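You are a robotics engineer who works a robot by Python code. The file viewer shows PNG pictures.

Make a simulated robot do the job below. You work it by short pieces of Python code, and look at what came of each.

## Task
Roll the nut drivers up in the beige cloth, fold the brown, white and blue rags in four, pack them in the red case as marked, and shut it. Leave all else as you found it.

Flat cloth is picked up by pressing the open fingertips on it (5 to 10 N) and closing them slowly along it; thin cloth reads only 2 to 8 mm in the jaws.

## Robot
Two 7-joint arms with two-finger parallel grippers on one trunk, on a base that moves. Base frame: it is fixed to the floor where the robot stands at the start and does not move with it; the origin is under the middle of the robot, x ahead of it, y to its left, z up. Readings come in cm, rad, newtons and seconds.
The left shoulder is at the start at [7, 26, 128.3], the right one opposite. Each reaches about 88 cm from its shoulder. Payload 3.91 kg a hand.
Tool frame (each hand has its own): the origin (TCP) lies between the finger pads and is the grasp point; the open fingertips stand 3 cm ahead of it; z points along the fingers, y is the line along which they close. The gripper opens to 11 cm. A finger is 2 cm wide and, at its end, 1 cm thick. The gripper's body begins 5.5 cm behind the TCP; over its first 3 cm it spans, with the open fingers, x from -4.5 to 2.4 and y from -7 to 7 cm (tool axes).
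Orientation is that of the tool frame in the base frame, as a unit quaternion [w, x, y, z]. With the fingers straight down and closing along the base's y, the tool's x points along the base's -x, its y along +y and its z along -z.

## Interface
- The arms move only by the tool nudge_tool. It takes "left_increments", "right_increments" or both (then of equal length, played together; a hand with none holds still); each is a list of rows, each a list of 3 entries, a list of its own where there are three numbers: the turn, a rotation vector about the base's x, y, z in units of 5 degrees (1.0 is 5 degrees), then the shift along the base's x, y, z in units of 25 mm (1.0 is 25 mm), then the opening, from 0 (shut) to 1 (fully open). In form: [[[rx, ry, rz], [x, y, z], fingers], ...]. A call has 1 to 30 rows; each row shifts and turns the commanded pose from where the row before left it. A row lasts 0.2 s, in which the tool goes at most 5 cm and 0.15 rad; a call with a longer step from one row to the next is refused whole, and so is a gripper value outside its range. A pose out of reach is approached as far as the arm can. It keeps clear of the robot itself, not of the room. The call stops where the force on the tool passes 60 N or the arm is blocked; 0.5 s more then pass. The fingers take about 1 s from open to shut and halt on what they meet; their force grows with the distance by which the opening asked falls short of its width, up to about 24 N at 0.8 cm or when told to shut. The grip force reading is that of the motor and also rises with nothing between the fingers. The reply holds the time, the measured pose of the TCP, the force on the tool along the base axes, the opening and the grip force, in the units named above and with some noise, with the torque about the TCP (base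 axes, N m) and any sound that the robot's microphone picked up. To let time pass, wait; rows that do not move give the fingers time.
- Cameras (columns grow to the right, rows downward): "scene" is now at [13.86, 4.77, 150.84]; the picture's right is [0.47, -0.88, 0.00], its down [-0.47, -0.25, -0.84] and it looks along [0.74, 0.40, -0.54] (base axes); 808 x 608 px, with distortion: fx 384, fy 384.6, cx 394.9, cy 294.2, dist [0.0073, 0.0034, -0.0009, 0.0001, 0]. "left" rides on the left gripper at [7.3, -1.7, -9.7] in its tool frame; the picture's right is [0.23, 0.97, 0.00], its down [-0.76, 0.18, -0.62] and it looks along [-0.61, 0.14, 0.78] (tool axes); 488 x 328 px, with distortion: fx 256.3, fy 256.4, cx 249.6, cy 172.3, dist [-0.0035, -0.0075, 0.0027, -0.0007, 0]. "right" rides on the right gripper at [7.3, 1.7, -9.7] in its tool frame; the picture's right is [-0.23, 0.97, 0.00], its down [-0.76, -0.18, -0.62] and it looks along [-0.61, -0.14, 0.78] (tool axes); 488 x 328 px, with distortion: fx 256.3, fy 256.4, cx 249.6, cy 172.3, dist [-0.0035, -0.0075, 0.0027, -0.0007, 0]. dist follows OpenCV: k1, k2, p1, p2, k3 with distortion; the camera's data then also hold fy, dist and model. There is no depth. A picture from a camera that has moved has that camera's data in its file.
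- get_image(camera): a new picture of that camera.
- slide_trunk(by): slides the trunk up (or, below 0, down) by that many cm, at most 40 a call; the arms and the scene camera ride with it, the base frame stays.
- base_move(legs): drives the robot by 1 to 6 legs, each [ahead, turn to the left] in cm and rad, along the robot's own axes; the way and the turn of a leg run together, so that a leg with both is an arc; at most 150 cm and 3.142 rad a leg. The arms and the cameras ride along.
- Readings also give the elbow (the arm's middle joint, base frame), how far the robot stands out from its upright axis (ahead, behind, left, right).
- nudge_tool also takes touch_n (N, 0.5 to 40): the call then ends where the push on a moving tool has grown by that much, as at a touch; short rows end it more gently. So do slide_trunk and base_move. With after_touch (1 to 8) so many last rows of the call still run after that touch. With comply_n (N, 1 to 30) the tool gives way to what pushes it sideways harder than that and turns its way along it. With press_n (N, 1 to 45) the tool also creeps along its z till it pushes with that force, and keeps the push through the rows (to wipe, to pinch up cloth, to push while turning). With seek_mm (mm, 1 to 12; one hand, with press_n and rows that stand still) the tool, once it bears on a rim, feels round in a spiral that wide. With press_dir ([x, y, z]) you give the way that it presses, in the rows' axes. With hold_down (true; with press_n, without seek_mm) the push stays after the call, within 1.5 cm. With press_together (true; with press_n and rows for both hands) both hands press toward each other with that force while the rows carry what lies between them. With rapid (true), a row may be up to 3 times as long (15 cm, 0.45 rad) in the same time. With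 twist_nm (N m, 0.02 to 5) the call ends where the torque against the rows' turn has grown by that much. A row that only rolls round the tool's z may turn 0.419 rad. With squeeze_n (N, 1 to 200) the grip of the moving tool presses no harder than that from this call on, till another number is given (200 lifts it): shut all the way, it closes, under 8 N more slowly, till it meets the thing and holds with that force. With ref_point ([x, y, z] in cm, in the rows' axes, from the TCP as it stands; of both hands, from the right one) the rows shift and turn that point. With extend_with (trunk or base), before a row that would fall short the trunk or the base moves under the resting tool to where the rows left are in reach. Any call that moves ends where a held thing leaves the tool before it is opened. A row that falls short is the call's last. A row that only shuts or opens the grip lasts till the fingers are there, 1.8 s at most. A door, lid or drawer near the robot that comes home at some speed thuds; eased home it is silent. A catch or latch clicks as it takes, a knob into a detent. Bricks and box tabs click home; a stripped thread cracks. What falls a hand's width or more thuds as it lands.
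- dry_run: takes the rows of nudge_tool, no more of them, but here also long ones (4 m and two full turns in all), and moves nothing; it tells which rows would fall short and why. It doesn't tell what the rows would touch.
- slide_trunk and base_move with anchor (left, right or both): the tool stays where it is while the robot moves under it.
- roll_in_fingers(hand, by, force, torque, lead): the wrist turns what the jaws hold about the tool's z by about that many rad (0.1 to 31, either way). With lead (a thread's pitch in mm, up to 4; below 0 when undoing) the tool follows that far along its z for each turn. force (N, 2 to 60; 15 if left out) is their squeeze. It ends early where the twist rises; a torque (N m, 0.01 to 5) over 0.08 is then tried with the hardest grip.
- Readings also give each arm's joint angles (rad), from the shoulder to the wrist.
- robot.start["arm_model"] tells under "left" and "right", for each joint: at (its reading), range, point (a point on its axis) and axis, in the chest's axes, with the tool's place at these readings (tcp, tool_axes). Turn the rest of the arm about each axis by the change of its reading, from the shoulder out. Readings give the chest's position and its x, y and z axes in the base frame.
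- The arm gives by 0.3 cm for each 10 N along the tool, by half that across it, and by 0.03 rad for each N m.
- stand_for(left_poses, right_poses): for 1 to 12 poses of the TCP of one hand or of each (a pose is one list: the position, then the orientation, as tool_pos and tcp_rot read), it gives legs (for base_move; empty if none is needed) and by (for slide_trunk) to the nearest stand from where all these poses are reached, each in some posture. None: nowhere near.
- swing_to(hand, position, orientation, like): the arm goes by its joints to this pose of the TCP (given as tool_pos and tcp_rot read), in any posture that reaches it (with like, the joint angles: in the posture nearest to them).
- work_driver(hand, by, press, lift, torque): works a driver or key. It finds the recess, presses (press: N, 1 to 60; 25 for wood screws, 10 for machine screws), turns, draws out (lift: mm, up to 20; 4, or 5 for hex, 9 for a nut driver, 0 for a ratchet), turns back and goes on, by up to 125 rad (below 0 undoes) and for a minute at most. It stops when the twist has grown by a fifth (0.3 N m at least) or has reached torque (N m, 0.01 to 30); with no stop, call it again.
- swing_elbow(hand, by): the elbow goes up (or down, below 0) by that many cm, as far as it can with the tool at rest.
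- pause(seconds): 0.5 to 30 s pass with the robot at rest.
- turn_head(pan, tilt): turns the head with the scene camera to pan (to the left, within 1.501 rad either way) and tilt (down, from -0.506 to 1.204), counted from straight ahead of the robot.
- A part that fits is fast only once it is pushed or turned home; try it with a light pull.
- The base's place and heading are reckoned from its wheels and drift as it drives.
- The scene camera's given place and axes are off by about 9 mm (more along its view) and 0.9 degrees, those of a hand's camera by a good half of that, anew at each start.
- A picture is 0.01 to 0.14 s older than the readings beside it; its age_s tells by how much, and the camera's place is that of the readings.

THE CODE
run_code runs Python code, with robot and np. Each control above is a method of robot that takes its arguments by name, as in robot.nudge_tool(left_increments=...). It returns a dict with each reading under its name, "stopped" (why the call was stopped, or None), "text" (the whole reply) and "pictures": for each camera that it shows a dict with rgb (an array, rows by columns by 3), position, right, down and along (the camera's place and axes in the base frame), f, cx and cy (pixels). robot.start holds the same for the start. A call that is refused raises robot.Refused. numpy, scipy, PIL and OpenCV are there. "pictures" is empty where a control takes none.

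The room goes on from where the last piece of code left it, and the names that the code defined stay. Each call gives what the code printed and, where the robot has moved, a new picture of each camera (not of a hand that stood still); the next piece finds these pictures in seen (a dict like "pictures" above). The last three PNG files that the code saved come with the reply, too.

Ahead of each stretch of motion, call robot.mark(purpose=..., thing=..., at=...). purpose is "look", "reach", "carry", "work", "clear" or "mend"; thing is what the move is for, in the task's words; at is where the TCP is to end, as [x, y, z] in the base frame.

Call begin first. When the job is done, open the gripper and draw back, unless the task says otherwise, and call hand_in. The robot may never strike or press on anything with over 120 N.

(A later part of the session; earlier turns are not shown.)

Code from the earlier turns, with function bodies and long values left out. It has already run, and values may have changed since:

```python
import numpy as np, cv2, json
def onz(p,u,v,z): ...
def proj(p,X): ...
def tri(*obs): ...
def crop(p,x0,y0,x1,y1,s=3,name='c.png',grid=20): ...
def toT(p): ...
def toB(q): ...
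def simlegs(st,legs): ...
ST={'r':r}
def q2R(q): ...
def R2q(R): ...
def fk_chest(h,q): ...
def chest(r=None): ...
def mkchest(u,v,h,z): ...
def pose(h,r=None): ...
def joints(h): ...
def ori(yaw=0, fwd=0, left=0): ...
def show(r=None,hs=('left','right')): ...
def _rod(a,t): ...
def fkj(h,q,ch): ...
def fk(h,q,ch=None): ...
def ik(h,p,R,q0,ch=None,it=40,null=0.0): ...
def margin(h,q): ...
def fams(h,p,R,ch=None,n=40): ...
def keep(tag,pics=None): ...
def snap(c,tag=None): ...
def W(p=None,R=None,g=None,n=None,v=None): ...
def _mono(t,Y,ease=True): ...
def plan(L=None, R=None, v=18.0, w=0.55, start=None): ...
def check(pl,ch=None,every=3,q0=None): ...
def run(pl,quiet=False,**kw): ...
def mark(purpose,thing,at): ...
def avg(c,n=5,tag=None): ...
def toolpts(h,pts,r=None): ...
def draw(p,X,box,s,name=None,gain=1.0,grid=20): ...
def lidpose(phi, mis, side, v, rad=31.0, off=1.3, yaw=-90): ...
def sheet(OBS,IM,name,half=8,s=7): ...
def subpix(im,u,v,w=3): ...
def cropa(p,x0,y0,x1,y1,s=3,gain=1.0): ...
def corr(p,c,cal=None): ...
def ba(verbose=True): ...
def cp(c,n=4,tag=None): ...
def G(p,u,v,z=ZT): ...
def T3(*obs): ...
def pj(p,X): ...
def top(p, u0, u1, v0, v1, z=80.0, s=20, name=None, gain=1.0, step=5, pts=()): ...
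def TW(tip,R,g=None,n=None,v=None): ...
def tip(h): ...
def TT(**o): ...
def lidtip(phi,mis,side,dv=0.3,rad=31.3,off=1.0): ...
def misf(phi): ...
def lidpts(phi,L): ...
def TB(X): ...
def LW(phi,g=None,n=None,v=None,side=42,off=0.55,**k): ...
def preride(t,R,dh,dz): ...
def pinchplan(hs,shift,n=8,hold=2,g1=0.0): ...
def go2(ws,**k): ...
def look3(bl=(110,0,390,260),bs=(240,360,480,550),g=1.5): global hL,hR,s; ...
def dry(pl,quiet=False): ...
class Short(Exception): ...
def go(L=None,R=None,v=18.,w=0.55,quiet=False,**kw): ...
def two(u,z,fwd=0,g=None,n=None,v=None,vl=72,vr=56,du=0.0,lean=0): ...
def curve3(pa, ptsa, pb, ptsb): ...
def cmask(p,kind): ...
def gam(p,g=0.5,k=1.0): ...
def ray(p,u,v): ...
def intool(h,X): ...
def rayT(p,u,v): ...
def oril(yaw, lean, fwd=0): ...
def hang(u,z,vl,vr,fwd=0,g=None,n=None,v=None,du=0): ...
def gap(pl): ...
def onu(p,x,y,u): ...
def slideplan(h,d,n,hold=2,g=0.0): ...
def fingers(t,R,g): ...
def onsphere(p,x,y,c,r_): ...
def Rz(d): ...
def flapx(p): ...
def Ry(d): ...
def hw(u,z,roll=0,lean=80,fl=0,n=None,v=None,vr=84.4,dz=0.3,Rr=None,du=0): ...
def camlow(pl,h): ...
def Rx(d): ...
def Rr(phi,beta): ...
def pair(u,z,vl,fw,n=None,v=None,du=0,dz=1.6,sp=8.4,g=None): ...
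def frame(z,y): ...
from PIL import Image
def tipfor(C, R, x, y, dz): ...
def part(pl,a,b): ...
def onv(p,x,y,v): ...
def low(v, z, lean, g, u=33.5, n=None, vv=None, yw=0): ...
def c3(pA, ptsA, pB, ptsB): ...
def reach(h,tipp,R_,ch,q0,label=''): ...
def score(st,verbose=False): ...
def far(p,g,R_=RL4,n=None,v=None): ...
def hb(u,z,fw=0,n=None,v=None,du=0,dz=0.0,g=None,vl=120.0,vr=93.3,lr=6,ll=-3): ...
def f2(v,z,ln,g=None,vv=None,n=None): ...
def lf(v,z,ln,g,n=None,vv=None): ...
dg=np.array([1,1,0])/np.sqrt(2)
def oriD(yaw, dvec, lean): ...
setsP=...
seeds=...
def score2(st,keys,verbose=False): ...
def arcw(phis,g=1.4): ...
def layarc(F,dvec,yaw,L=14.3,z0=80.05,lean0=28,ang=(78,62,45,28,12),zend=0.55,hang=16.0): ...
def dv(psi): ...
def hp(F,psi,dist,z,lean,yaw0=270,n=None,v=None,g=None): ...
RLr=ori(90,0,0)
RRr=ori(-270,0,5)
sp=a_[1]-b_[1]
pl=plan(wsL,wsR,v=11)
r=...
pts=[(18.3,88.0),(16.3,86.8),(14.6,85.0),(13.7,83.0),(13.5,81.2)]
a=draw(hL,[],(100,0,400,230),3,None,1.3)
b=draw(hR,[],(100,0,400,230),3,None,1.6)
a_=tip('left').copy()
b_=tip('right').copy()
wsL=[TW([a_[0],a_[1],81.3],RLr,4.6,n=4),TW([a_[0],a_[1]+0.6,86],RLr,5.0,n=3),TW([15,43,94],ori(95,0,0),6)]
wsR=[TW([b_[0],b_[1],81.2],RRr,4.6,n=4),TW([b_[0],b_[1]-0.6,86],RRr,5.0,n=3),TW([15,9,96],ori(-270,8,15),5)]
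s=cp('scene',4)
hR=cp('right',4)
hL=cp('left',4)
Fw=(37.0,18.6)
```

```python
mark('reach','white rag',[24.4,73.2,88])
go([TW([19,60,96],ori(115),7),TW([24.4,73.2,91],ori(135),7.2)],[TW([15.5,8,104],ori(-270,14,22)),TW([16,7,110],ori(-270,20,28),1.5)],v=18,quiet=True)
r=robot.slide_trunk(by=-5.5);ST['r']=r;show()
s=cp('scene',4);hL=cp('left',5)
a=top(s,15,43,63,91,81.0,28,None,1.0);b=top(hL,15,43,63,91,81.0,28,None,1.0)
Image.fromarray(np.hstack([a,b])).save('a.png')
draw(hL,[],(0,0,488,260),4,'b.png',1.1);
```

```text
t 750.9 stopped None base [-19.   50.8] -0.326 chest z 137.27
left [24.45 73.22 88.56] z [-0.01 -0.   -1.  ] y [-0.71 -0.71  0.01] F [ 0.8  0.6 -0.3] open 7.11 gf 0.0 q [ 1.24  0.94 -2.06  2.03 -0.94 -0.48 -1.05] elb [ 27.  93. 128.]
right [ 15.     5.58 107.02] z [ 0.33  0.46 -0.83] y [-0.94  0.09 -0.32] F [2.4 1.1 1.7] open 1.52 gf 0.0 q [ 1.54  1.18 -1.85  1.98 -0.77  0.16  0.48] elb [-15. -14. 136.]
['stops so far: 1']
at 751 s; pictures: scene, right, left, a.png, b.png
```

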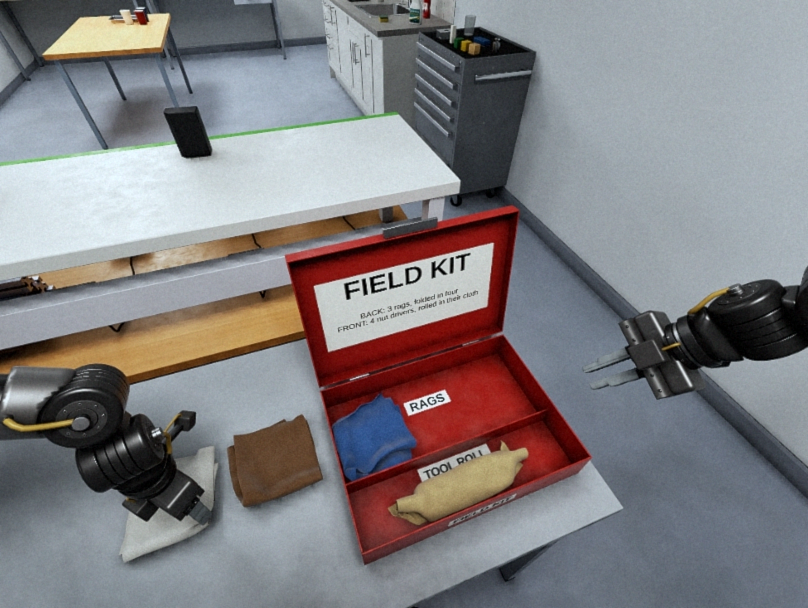

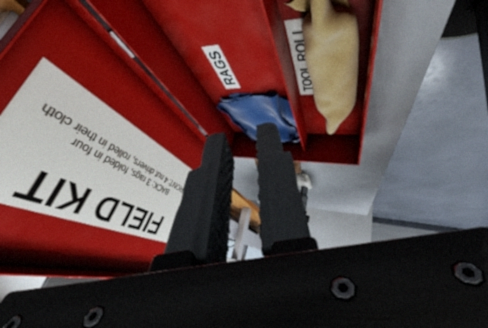

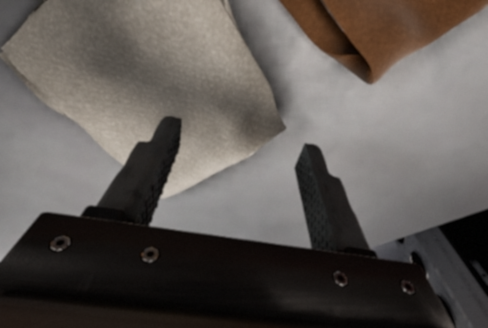

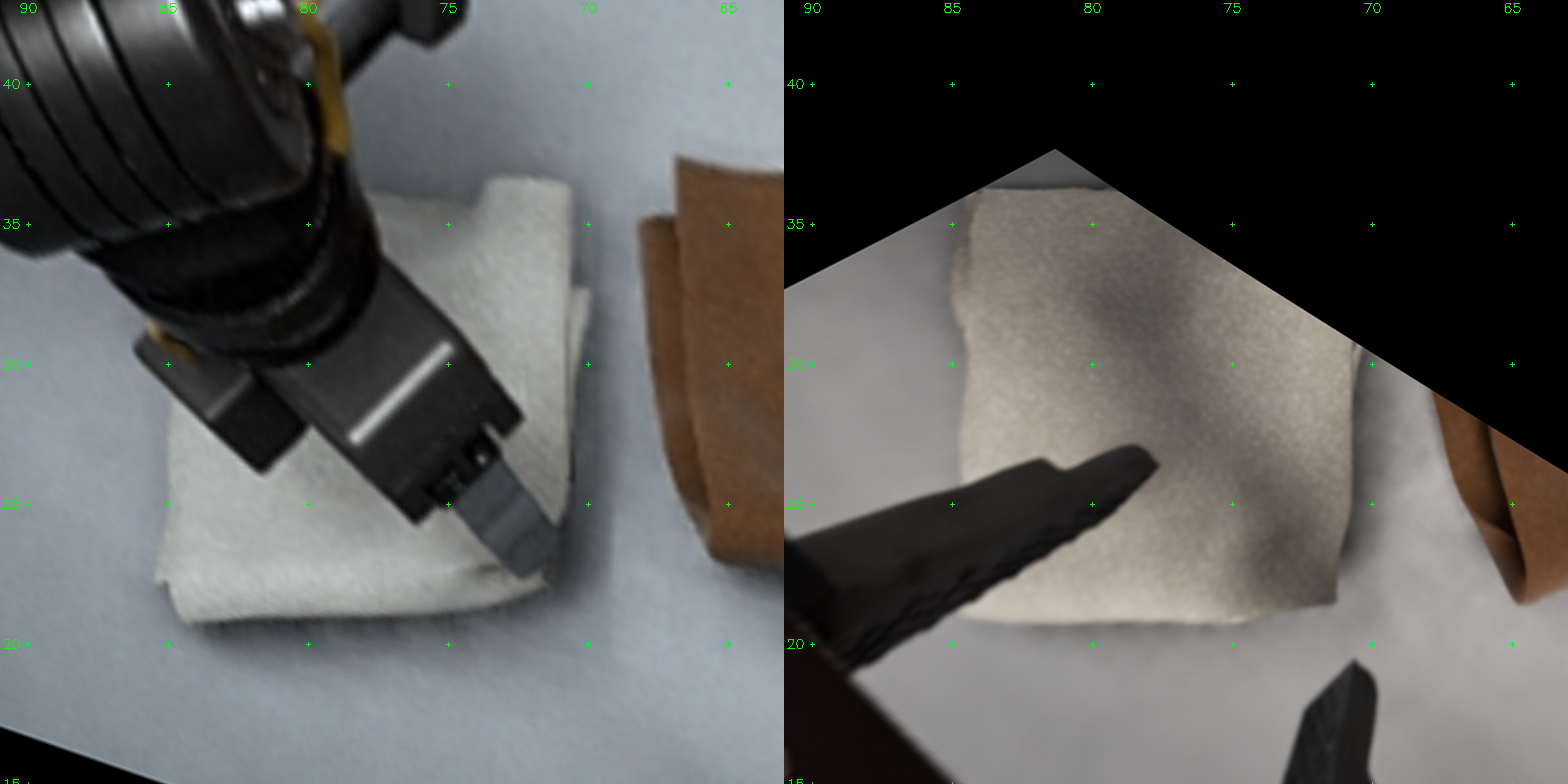

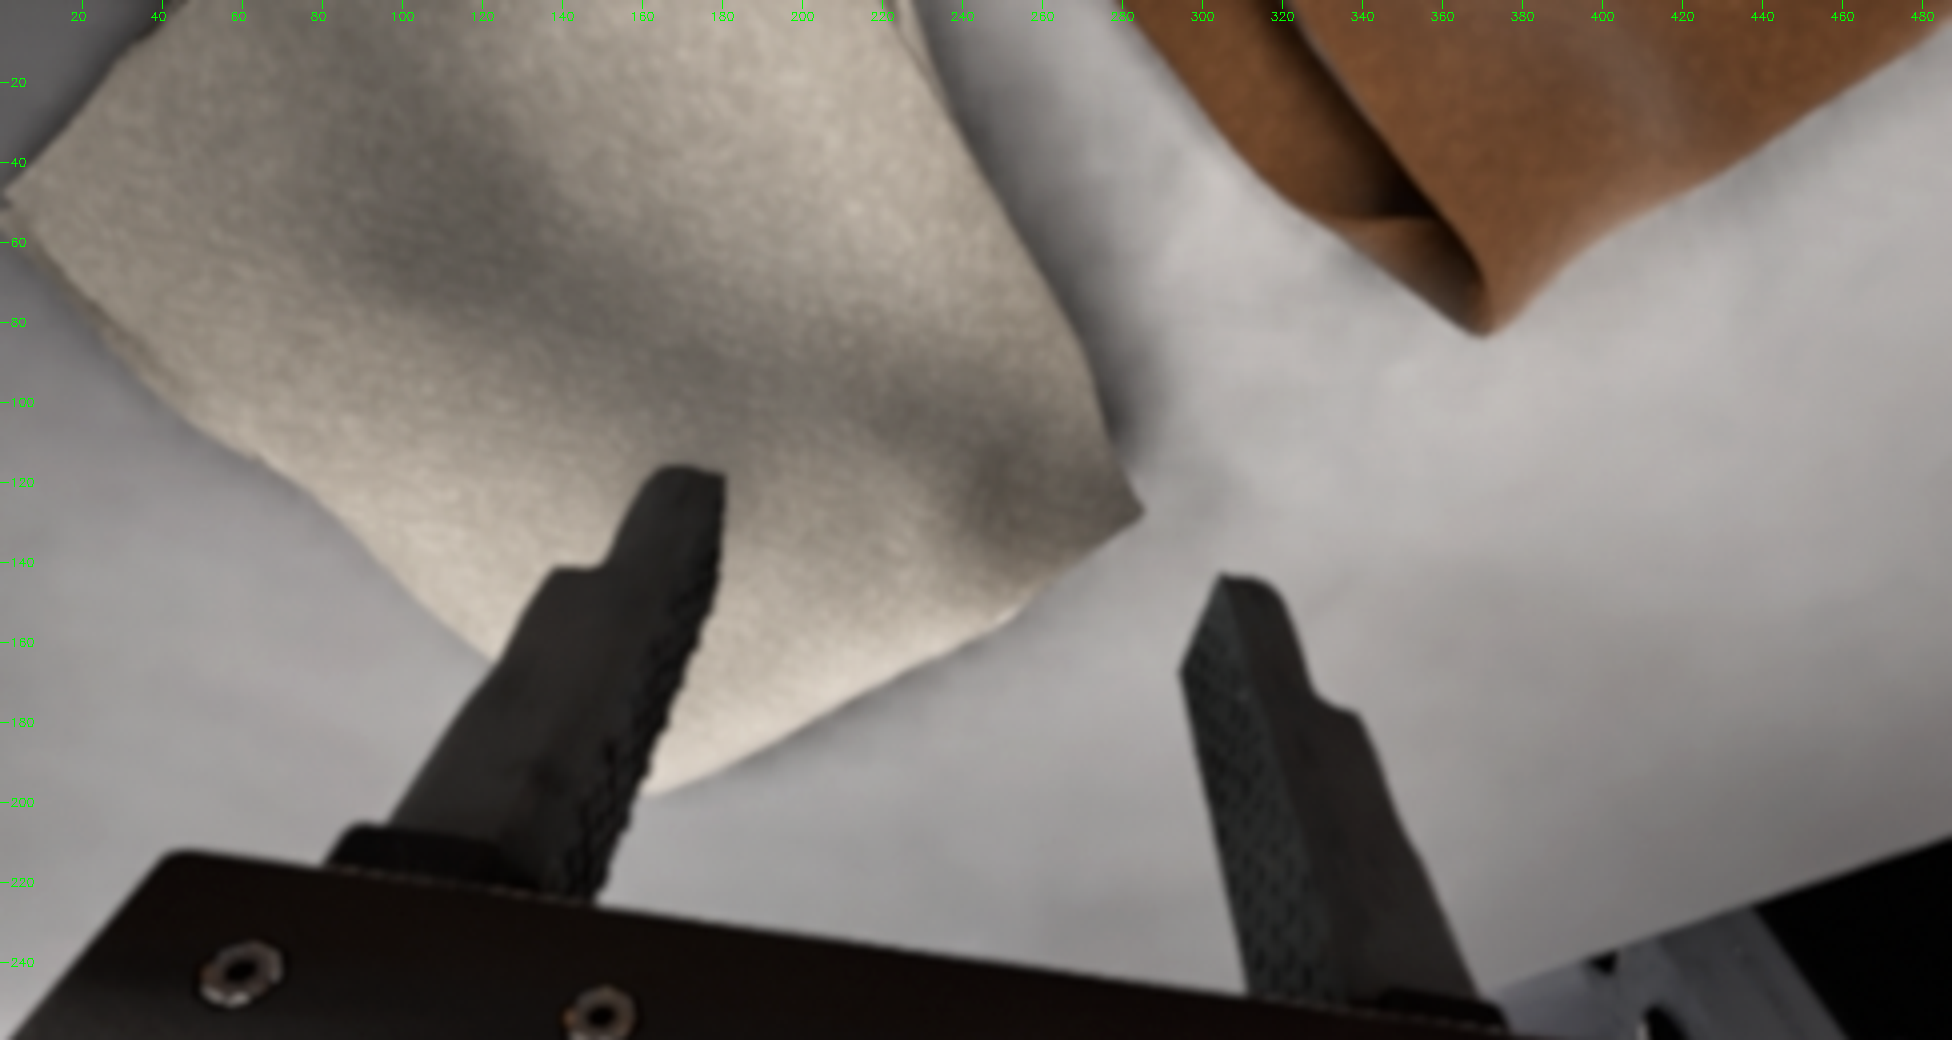

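```python
apx=np.array([22.0,71.1,0]);c=apx+2.7*dg
Rg=oril(135,3);print(Rg[:,2].round(3),Rg[:,1].round(3))
mark('reach','white rag',[c[0],c[1],83.2])
go(L=[TW([c[0],c[1],81.2],Rg,7.2)],v=8,quiet=True)
r=run(plan(L=[TW([c[0],c[1],79.9],Rg,7.2,n=4)]),quiet=True,touch_n=3)
print(tip('left').round(2))
pl=pinchplan(['left'],{'left':2.0*dg},n=6,hold=2,g1=3.2)
pl['left']['rows']=pl['left']['rows'][:-1]
r=run(pl,press_n=5);print(tip('left').round(2))
hL=cp('left',4);s=cp('scene',4)
draw(hL,[],(40,0,428,240),4,'a.png',1.2);draw(s,[],(100,430,250,580),7,'b.png',1.0);
```

```text
[ 0.037  0.037 -0.999] [-0.706 -0.706 -0.052]
[23.92 73.07 80.24]
t 755.3 stopped None base [-19.   50.8] -0.326 chest z 137.26
left [25.13 74.26 83.25] z [ 0.04  0.04 -1.  ] y [-0.71 -0.7  -0.06] F [ 0.1 -0.4  3.9] open 3.1 gf 0.0 q [ 1.12  0.88 -2.07  1.87 -0.83 -0.55 -1.15] elb [ 26.  92. 125.]
["left joints allow a turn about the tool's z of: [1.92, -4.363]", 'stops so far: 1']
[25.24 74.39 80.26]
at 755 s; pictures: scene, left, a.png, b.png
```

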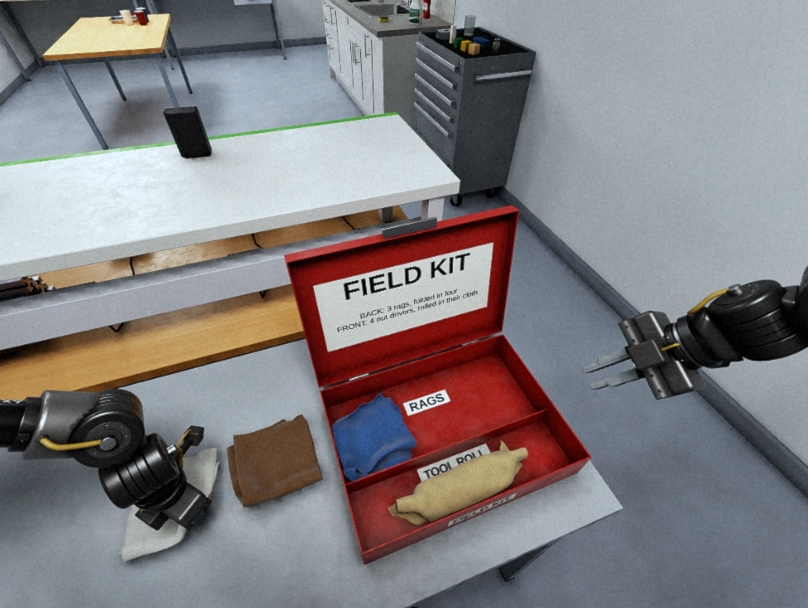

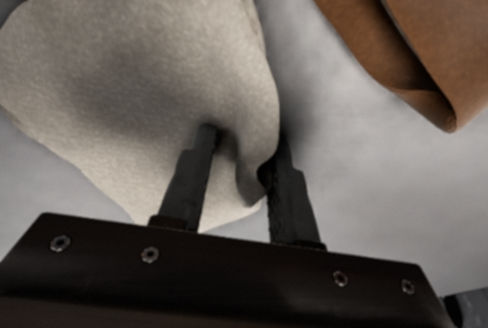

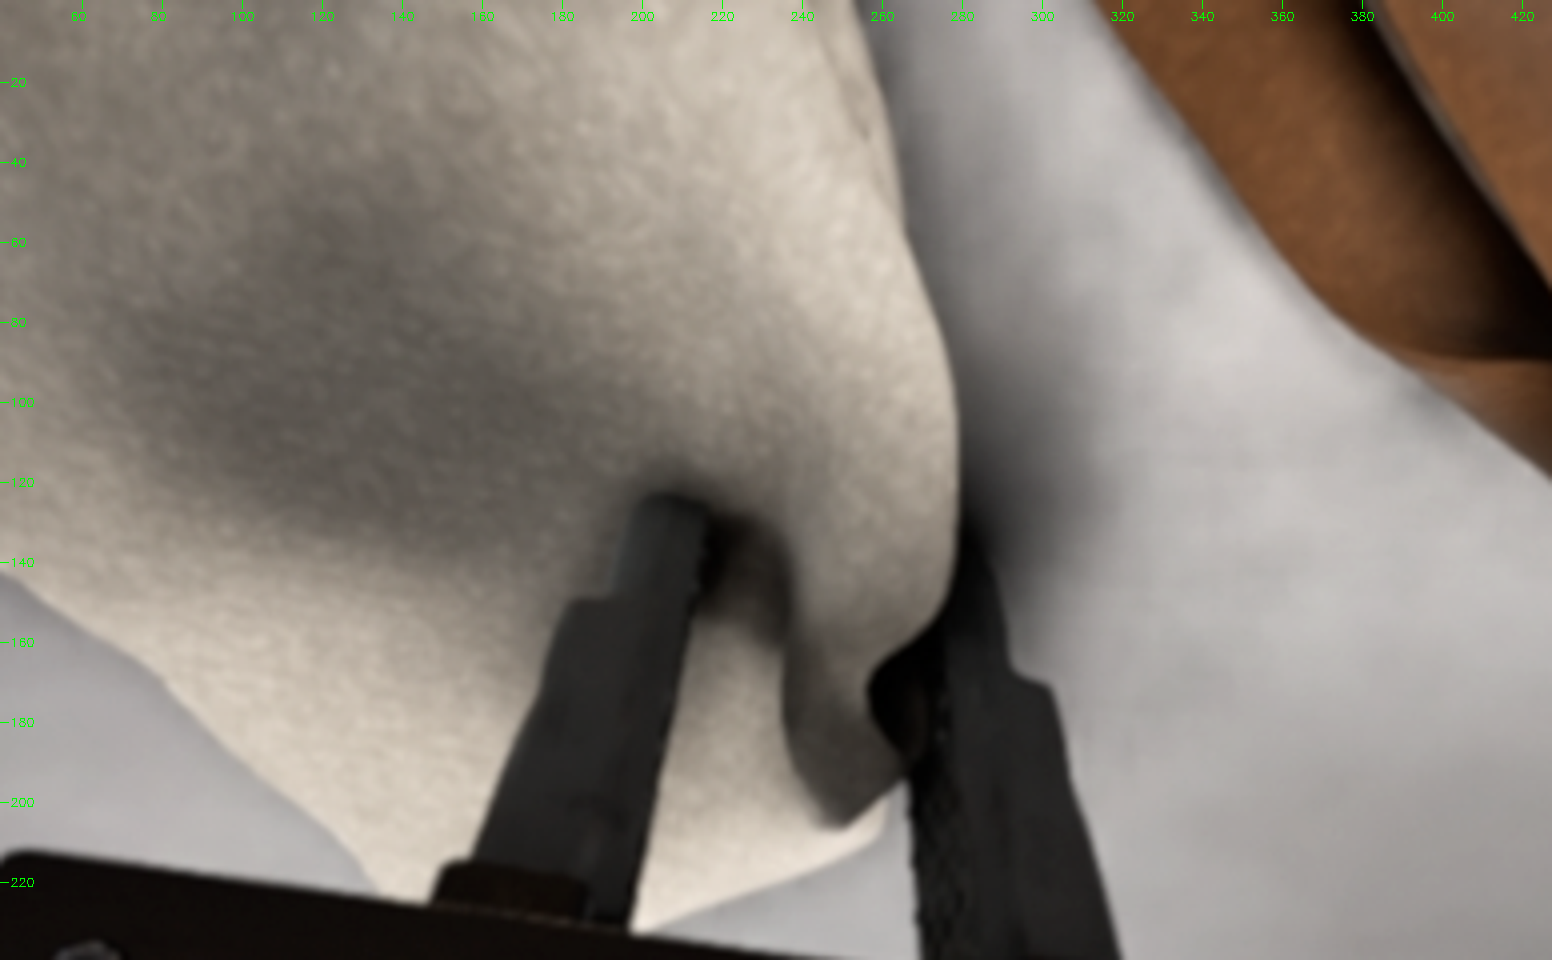

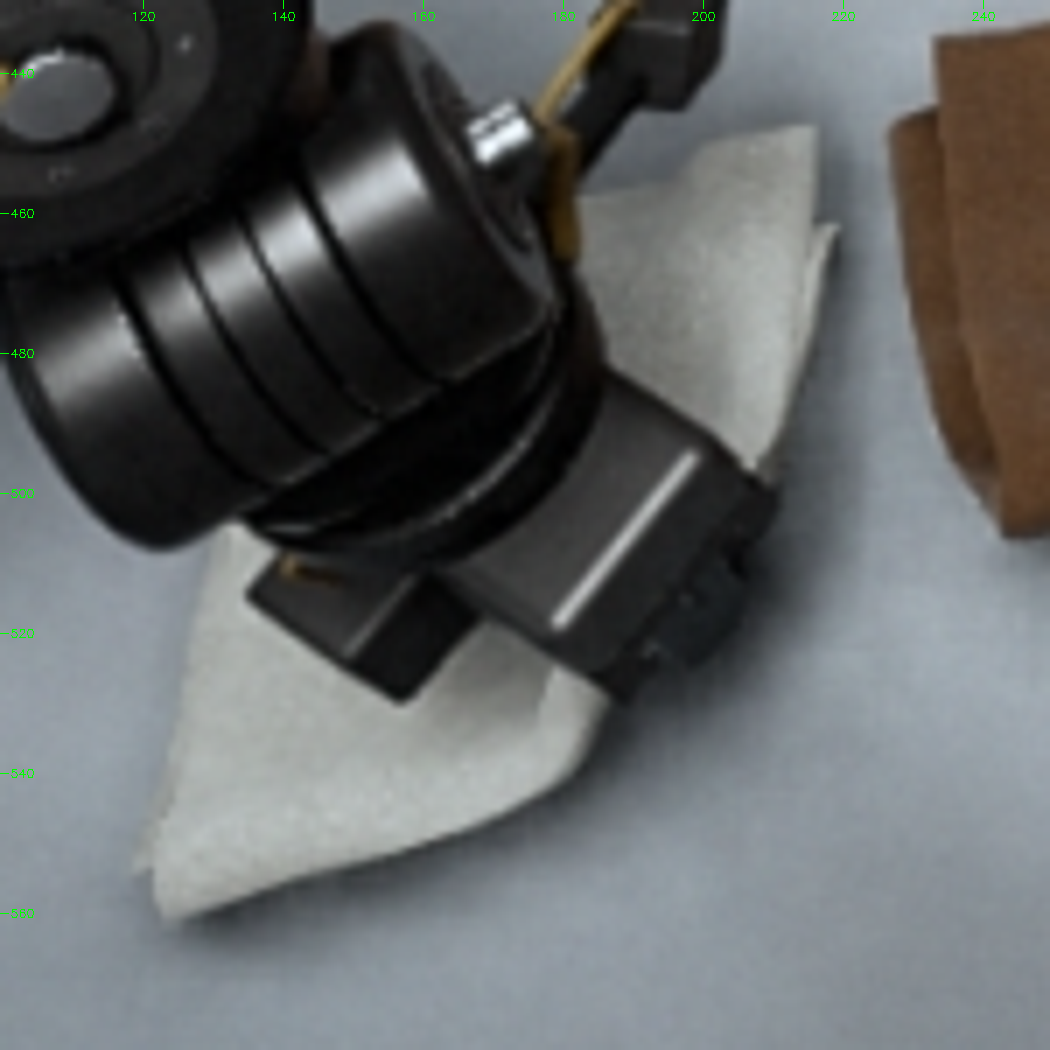

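```python
pl=pinchplan(['left'],{'left':1.3*dg},n=5,hold=0,g1=0.0)
pl['left']['rows']+=[[[0,0,0],[0,0,0],0.0]]*2
r=run(pl,press_n=3);t0=tip('left').copy();print(t0.round(2))
mark('carry','white rag',[t0[0]+1,t0[1]+1,88.5])
go(L=[TW(t0+[0,0,0.4],Rg,0,n=2),TW(t0+1.2*dg+[0,0,5],oril(135,0),0)],v=6)
hL=cp('left',4);s=cp('scene',4)
draw(hL,[],(40,0,428,240),4,'a.png',1.2);draw(s,[],(100,430,250,580),7,'b.png',1.0);
```

```text
t 757.6 stopped None base [-19.   50.8] -0.326 chest z 137.27
left [26.05 75.22 83.36] z [ 0.04  0.04 -1.  ] y [-0.71 -0.7  -0.05] F [0.6 0.5 2.4] open 0.44 gf 24.0 q [ 1.13  0.91 -2.07  1.86 -0.82 -0.52 -1.2 ] elb [ 26.  93. 125.]
["left joints allow a turn about the tool's z of: [1.92, -4.363]", 'stops so far: 1']
[26.17 75.34 80.36]
t 759.3 stopped None base [-19.   50.8] -0.326 chest z 137.27
left [27.01 76.2  88.24] z [ 0.  0. -1.] y [-0.71 -0.71 -0.  ] F [ 0.6  0.7 -0.3] open 0.42 gf 24.0 q [ 1.23  1.   -2.03  1.95 -0.92 -0.43 -1.19] elb [ 25.  95. 128.]
["left joints allow a turn about the tool's z of: [1.92, -4.189]", 'stops so far: 1']
at 759 s; pictures: scene, left, a.png, b.png
```

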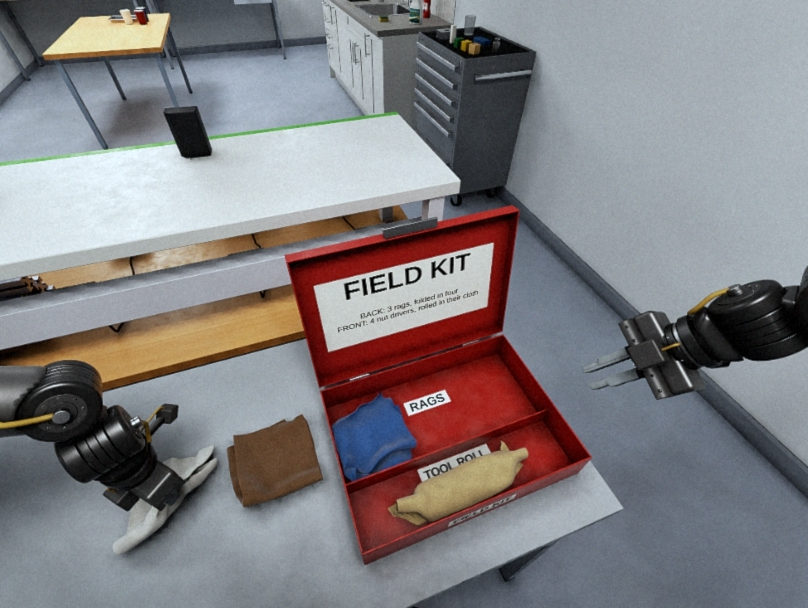

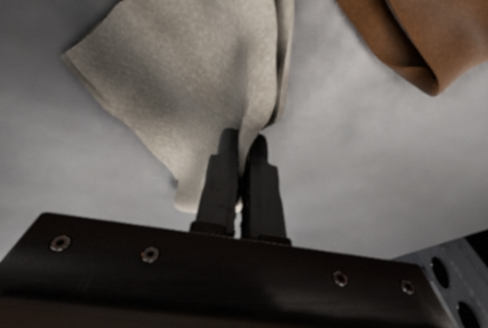

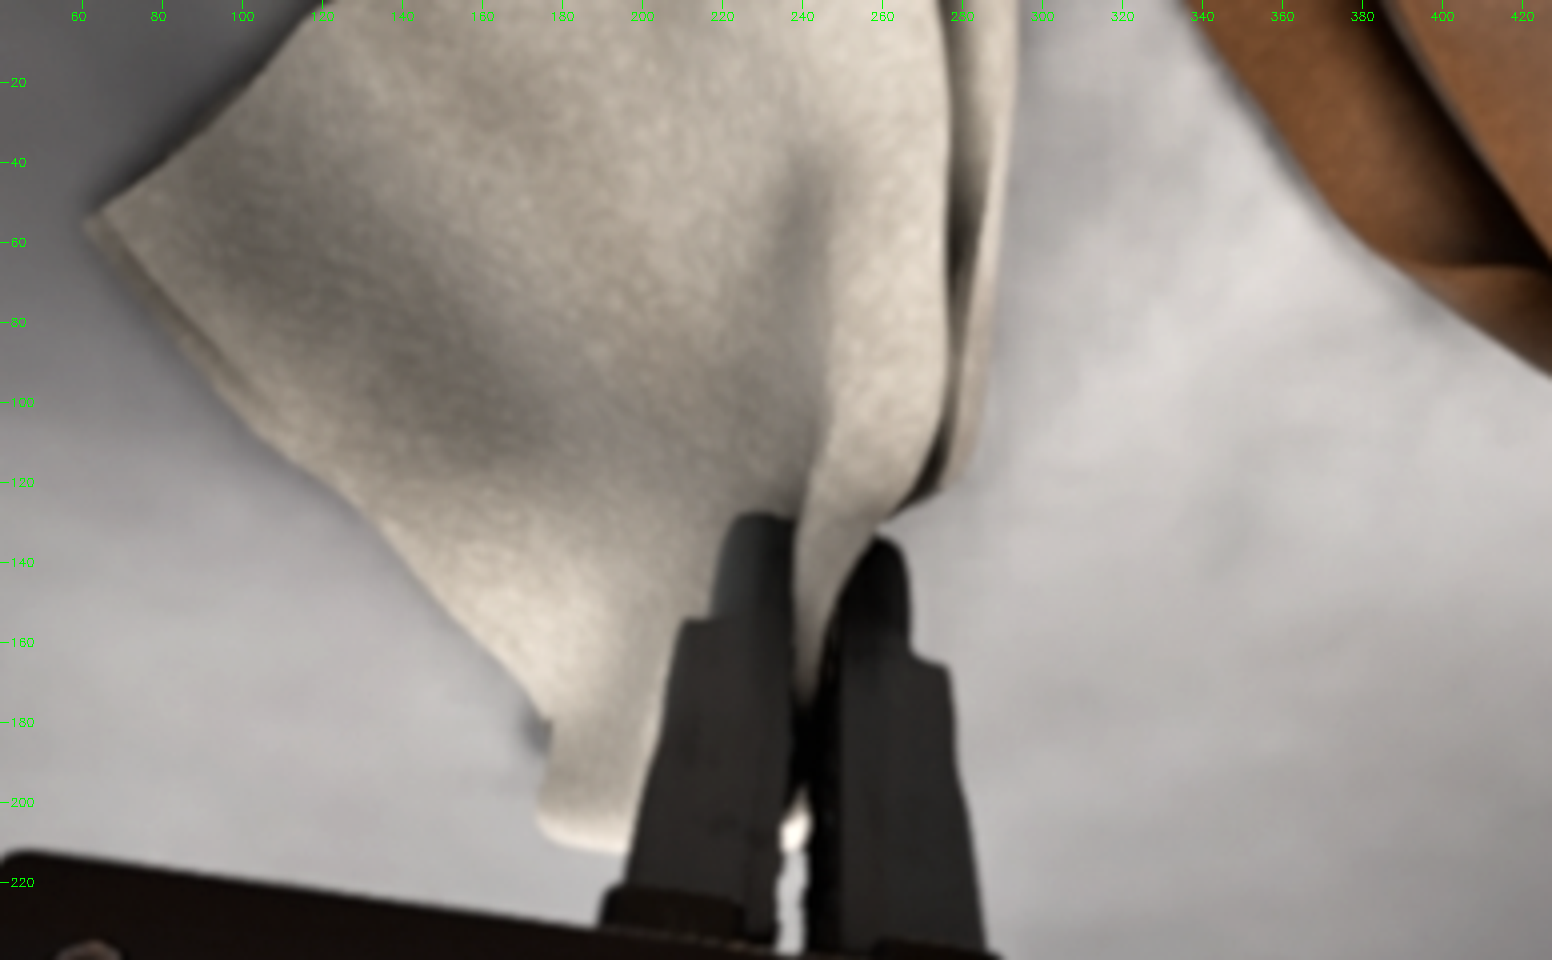

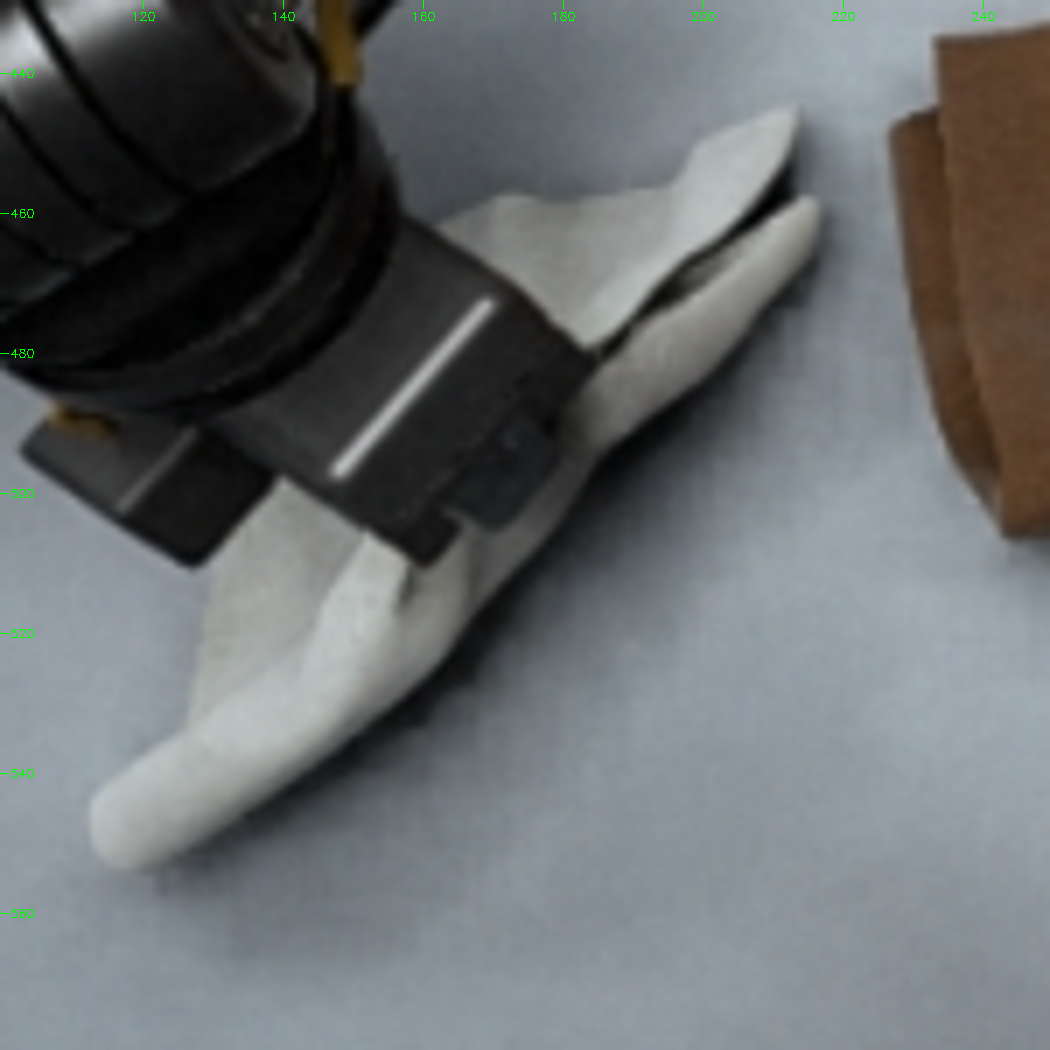

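```python
t1=tip('left').copy()
wsL=[TW(t1+2.8*dg+[0,0,6],oril(135,0),0,v=9),TW(t1+6.0*dg+[0,0,15.5],ori(135),0,v=10),TW([31,70,106],ori(160,3,-3)),TW([29.5,45,106],ori(210,8,-10)),TW([30.5,29,104],hp((0,0),30,0,0,22)['R'])]
pl=plan(wsL,None,v=14,w=0.55);check(pl);print(dry(pl))
mark('carry','white rag',wsL[-1]['p'].tolist())
go(wsL,None,v=14,w=0.55)
s=cp('scene',4);hR=cp('right',4);hL=cp('left',3)
a=draw(s,[],(340,300,500,460),6,None,1.1);b=draw(hR,[],(140,60,340,260),5,None,1.3)[:960,:960];Image.fromarray(np.hstack([a,b])).save('a.png');draw(hL,[],(80,0,400,220),4,'b.png',1.2);
```

```text
left rows 30 worst (np.float64(0.0), 30) min margin 0.11 q end [ 1.67 -0.11 -1.92  1.6  -1.18 -0.29  1.5 ] elbow [ 22.  55. 128.] [ 33. 101. 143.]
DRY(x1): ['every row is in reach']
True
t 765.9 stopped None base [-19.   50.8] -0.326 chest z 137.46
left [ 29.62  29.54 106.78] z [ 0.33 -0.19 -0.93] y [ 0.8  -0.46  0.38] F [ 0.1  0.7 -0.5] open 0.4 gf 24.4 q [ 1.62 -0.09 -1.85  1.59 -1.24 -0.34  1.47] elb [ 29.  55. 138.]
["left joints allow a turn about the tool's z of: [4.014, -1.571]", 'stops so far: 1']
at 766 s; pictures: scene, left, a.png, b.png
```

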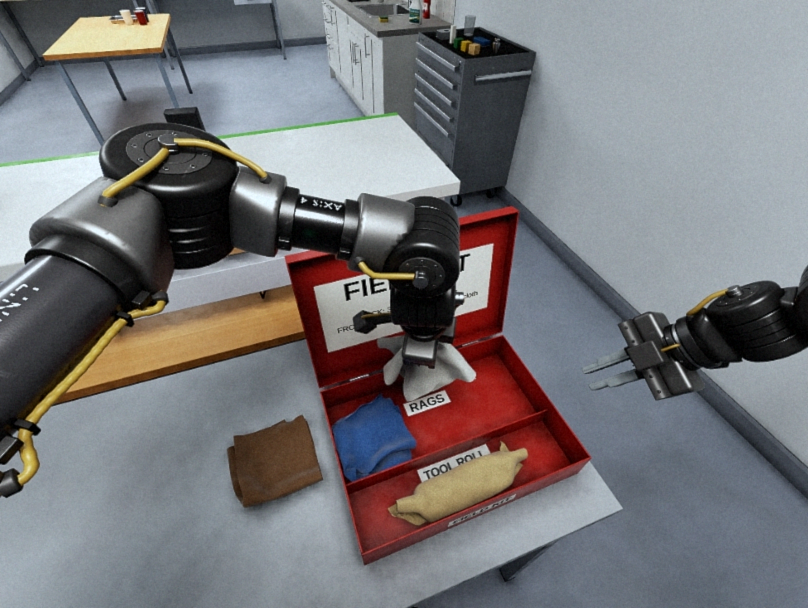

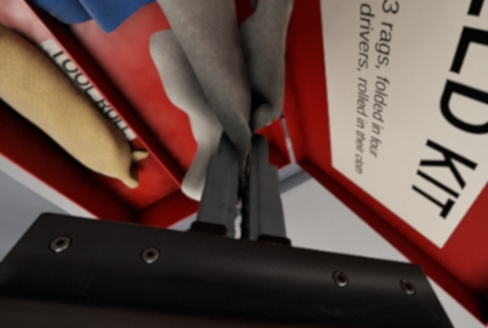

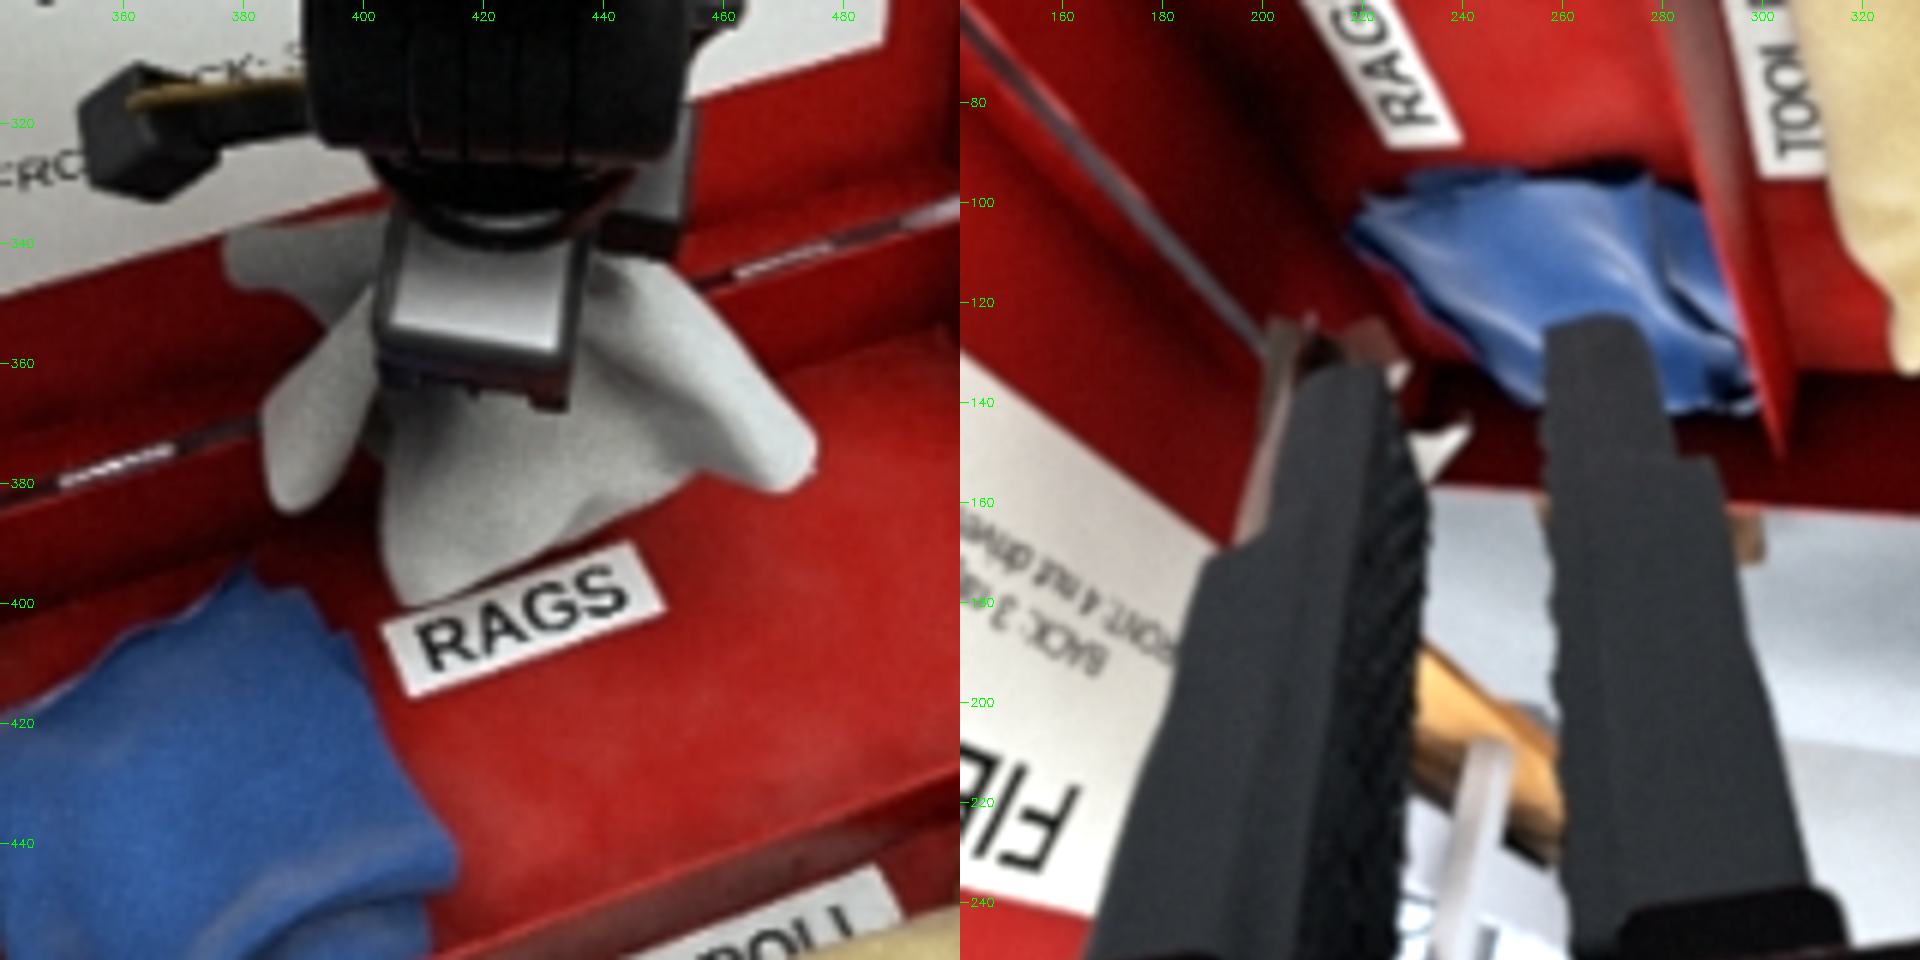

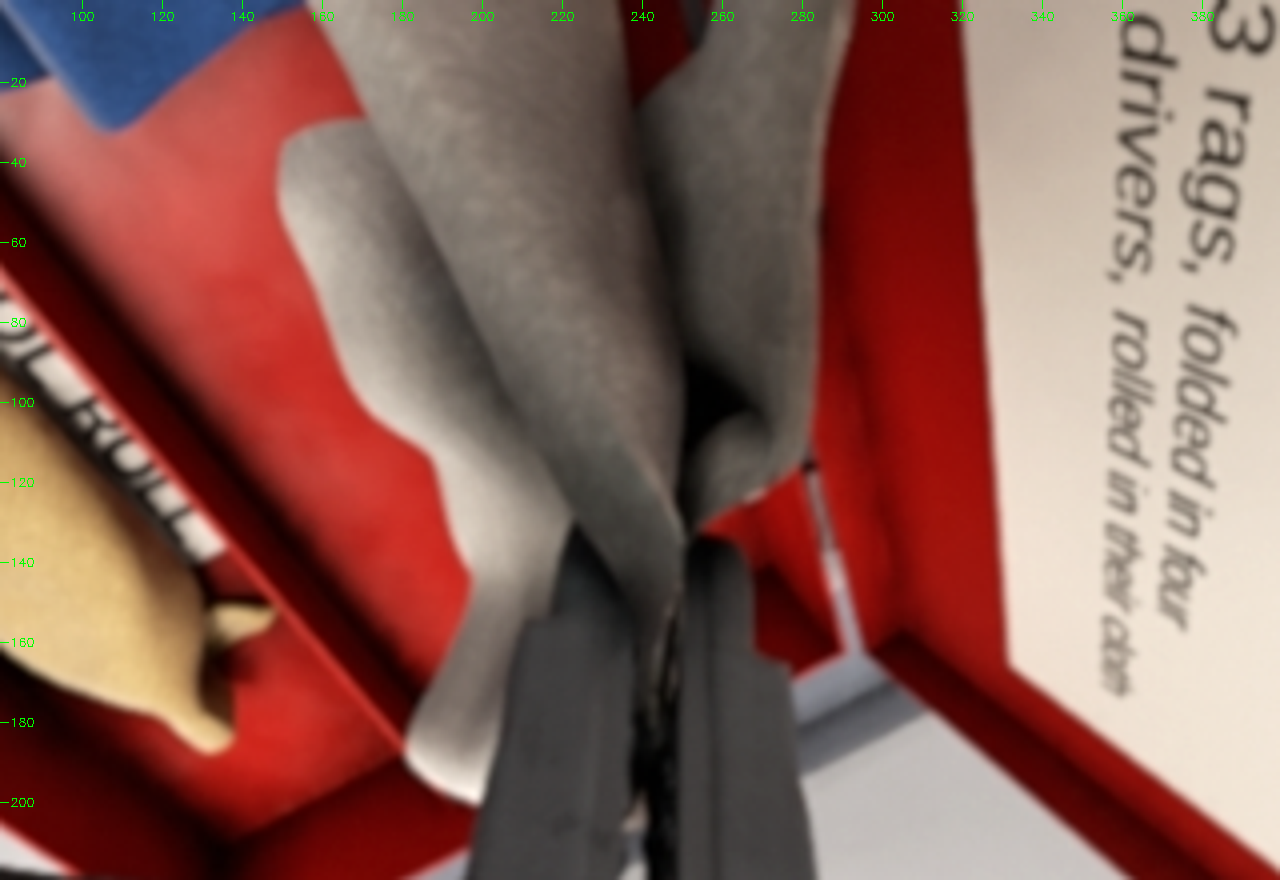

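```python
mark('look','white rag',pose('right')[0].tolist())
go(None,[W(None,None,7.2,n=3)],quiet=True)
s=cp('scene',6);hR=cp('right',6);hL=cp('left',4)
a=draw(s,[],(365,325,485,415),8,None,1.15,10);b=draw(hR,[],(160,105,280,235),8,None,1.5,10)
Image.fromarray(a).save('a.png');Image.fromarray(b).save('b.png');print(tip('left'))
```

```text
[ 30.58558342  28.98420634 104.03328039]
at 768 s; pictures: scene, right, a.png, b.png
```

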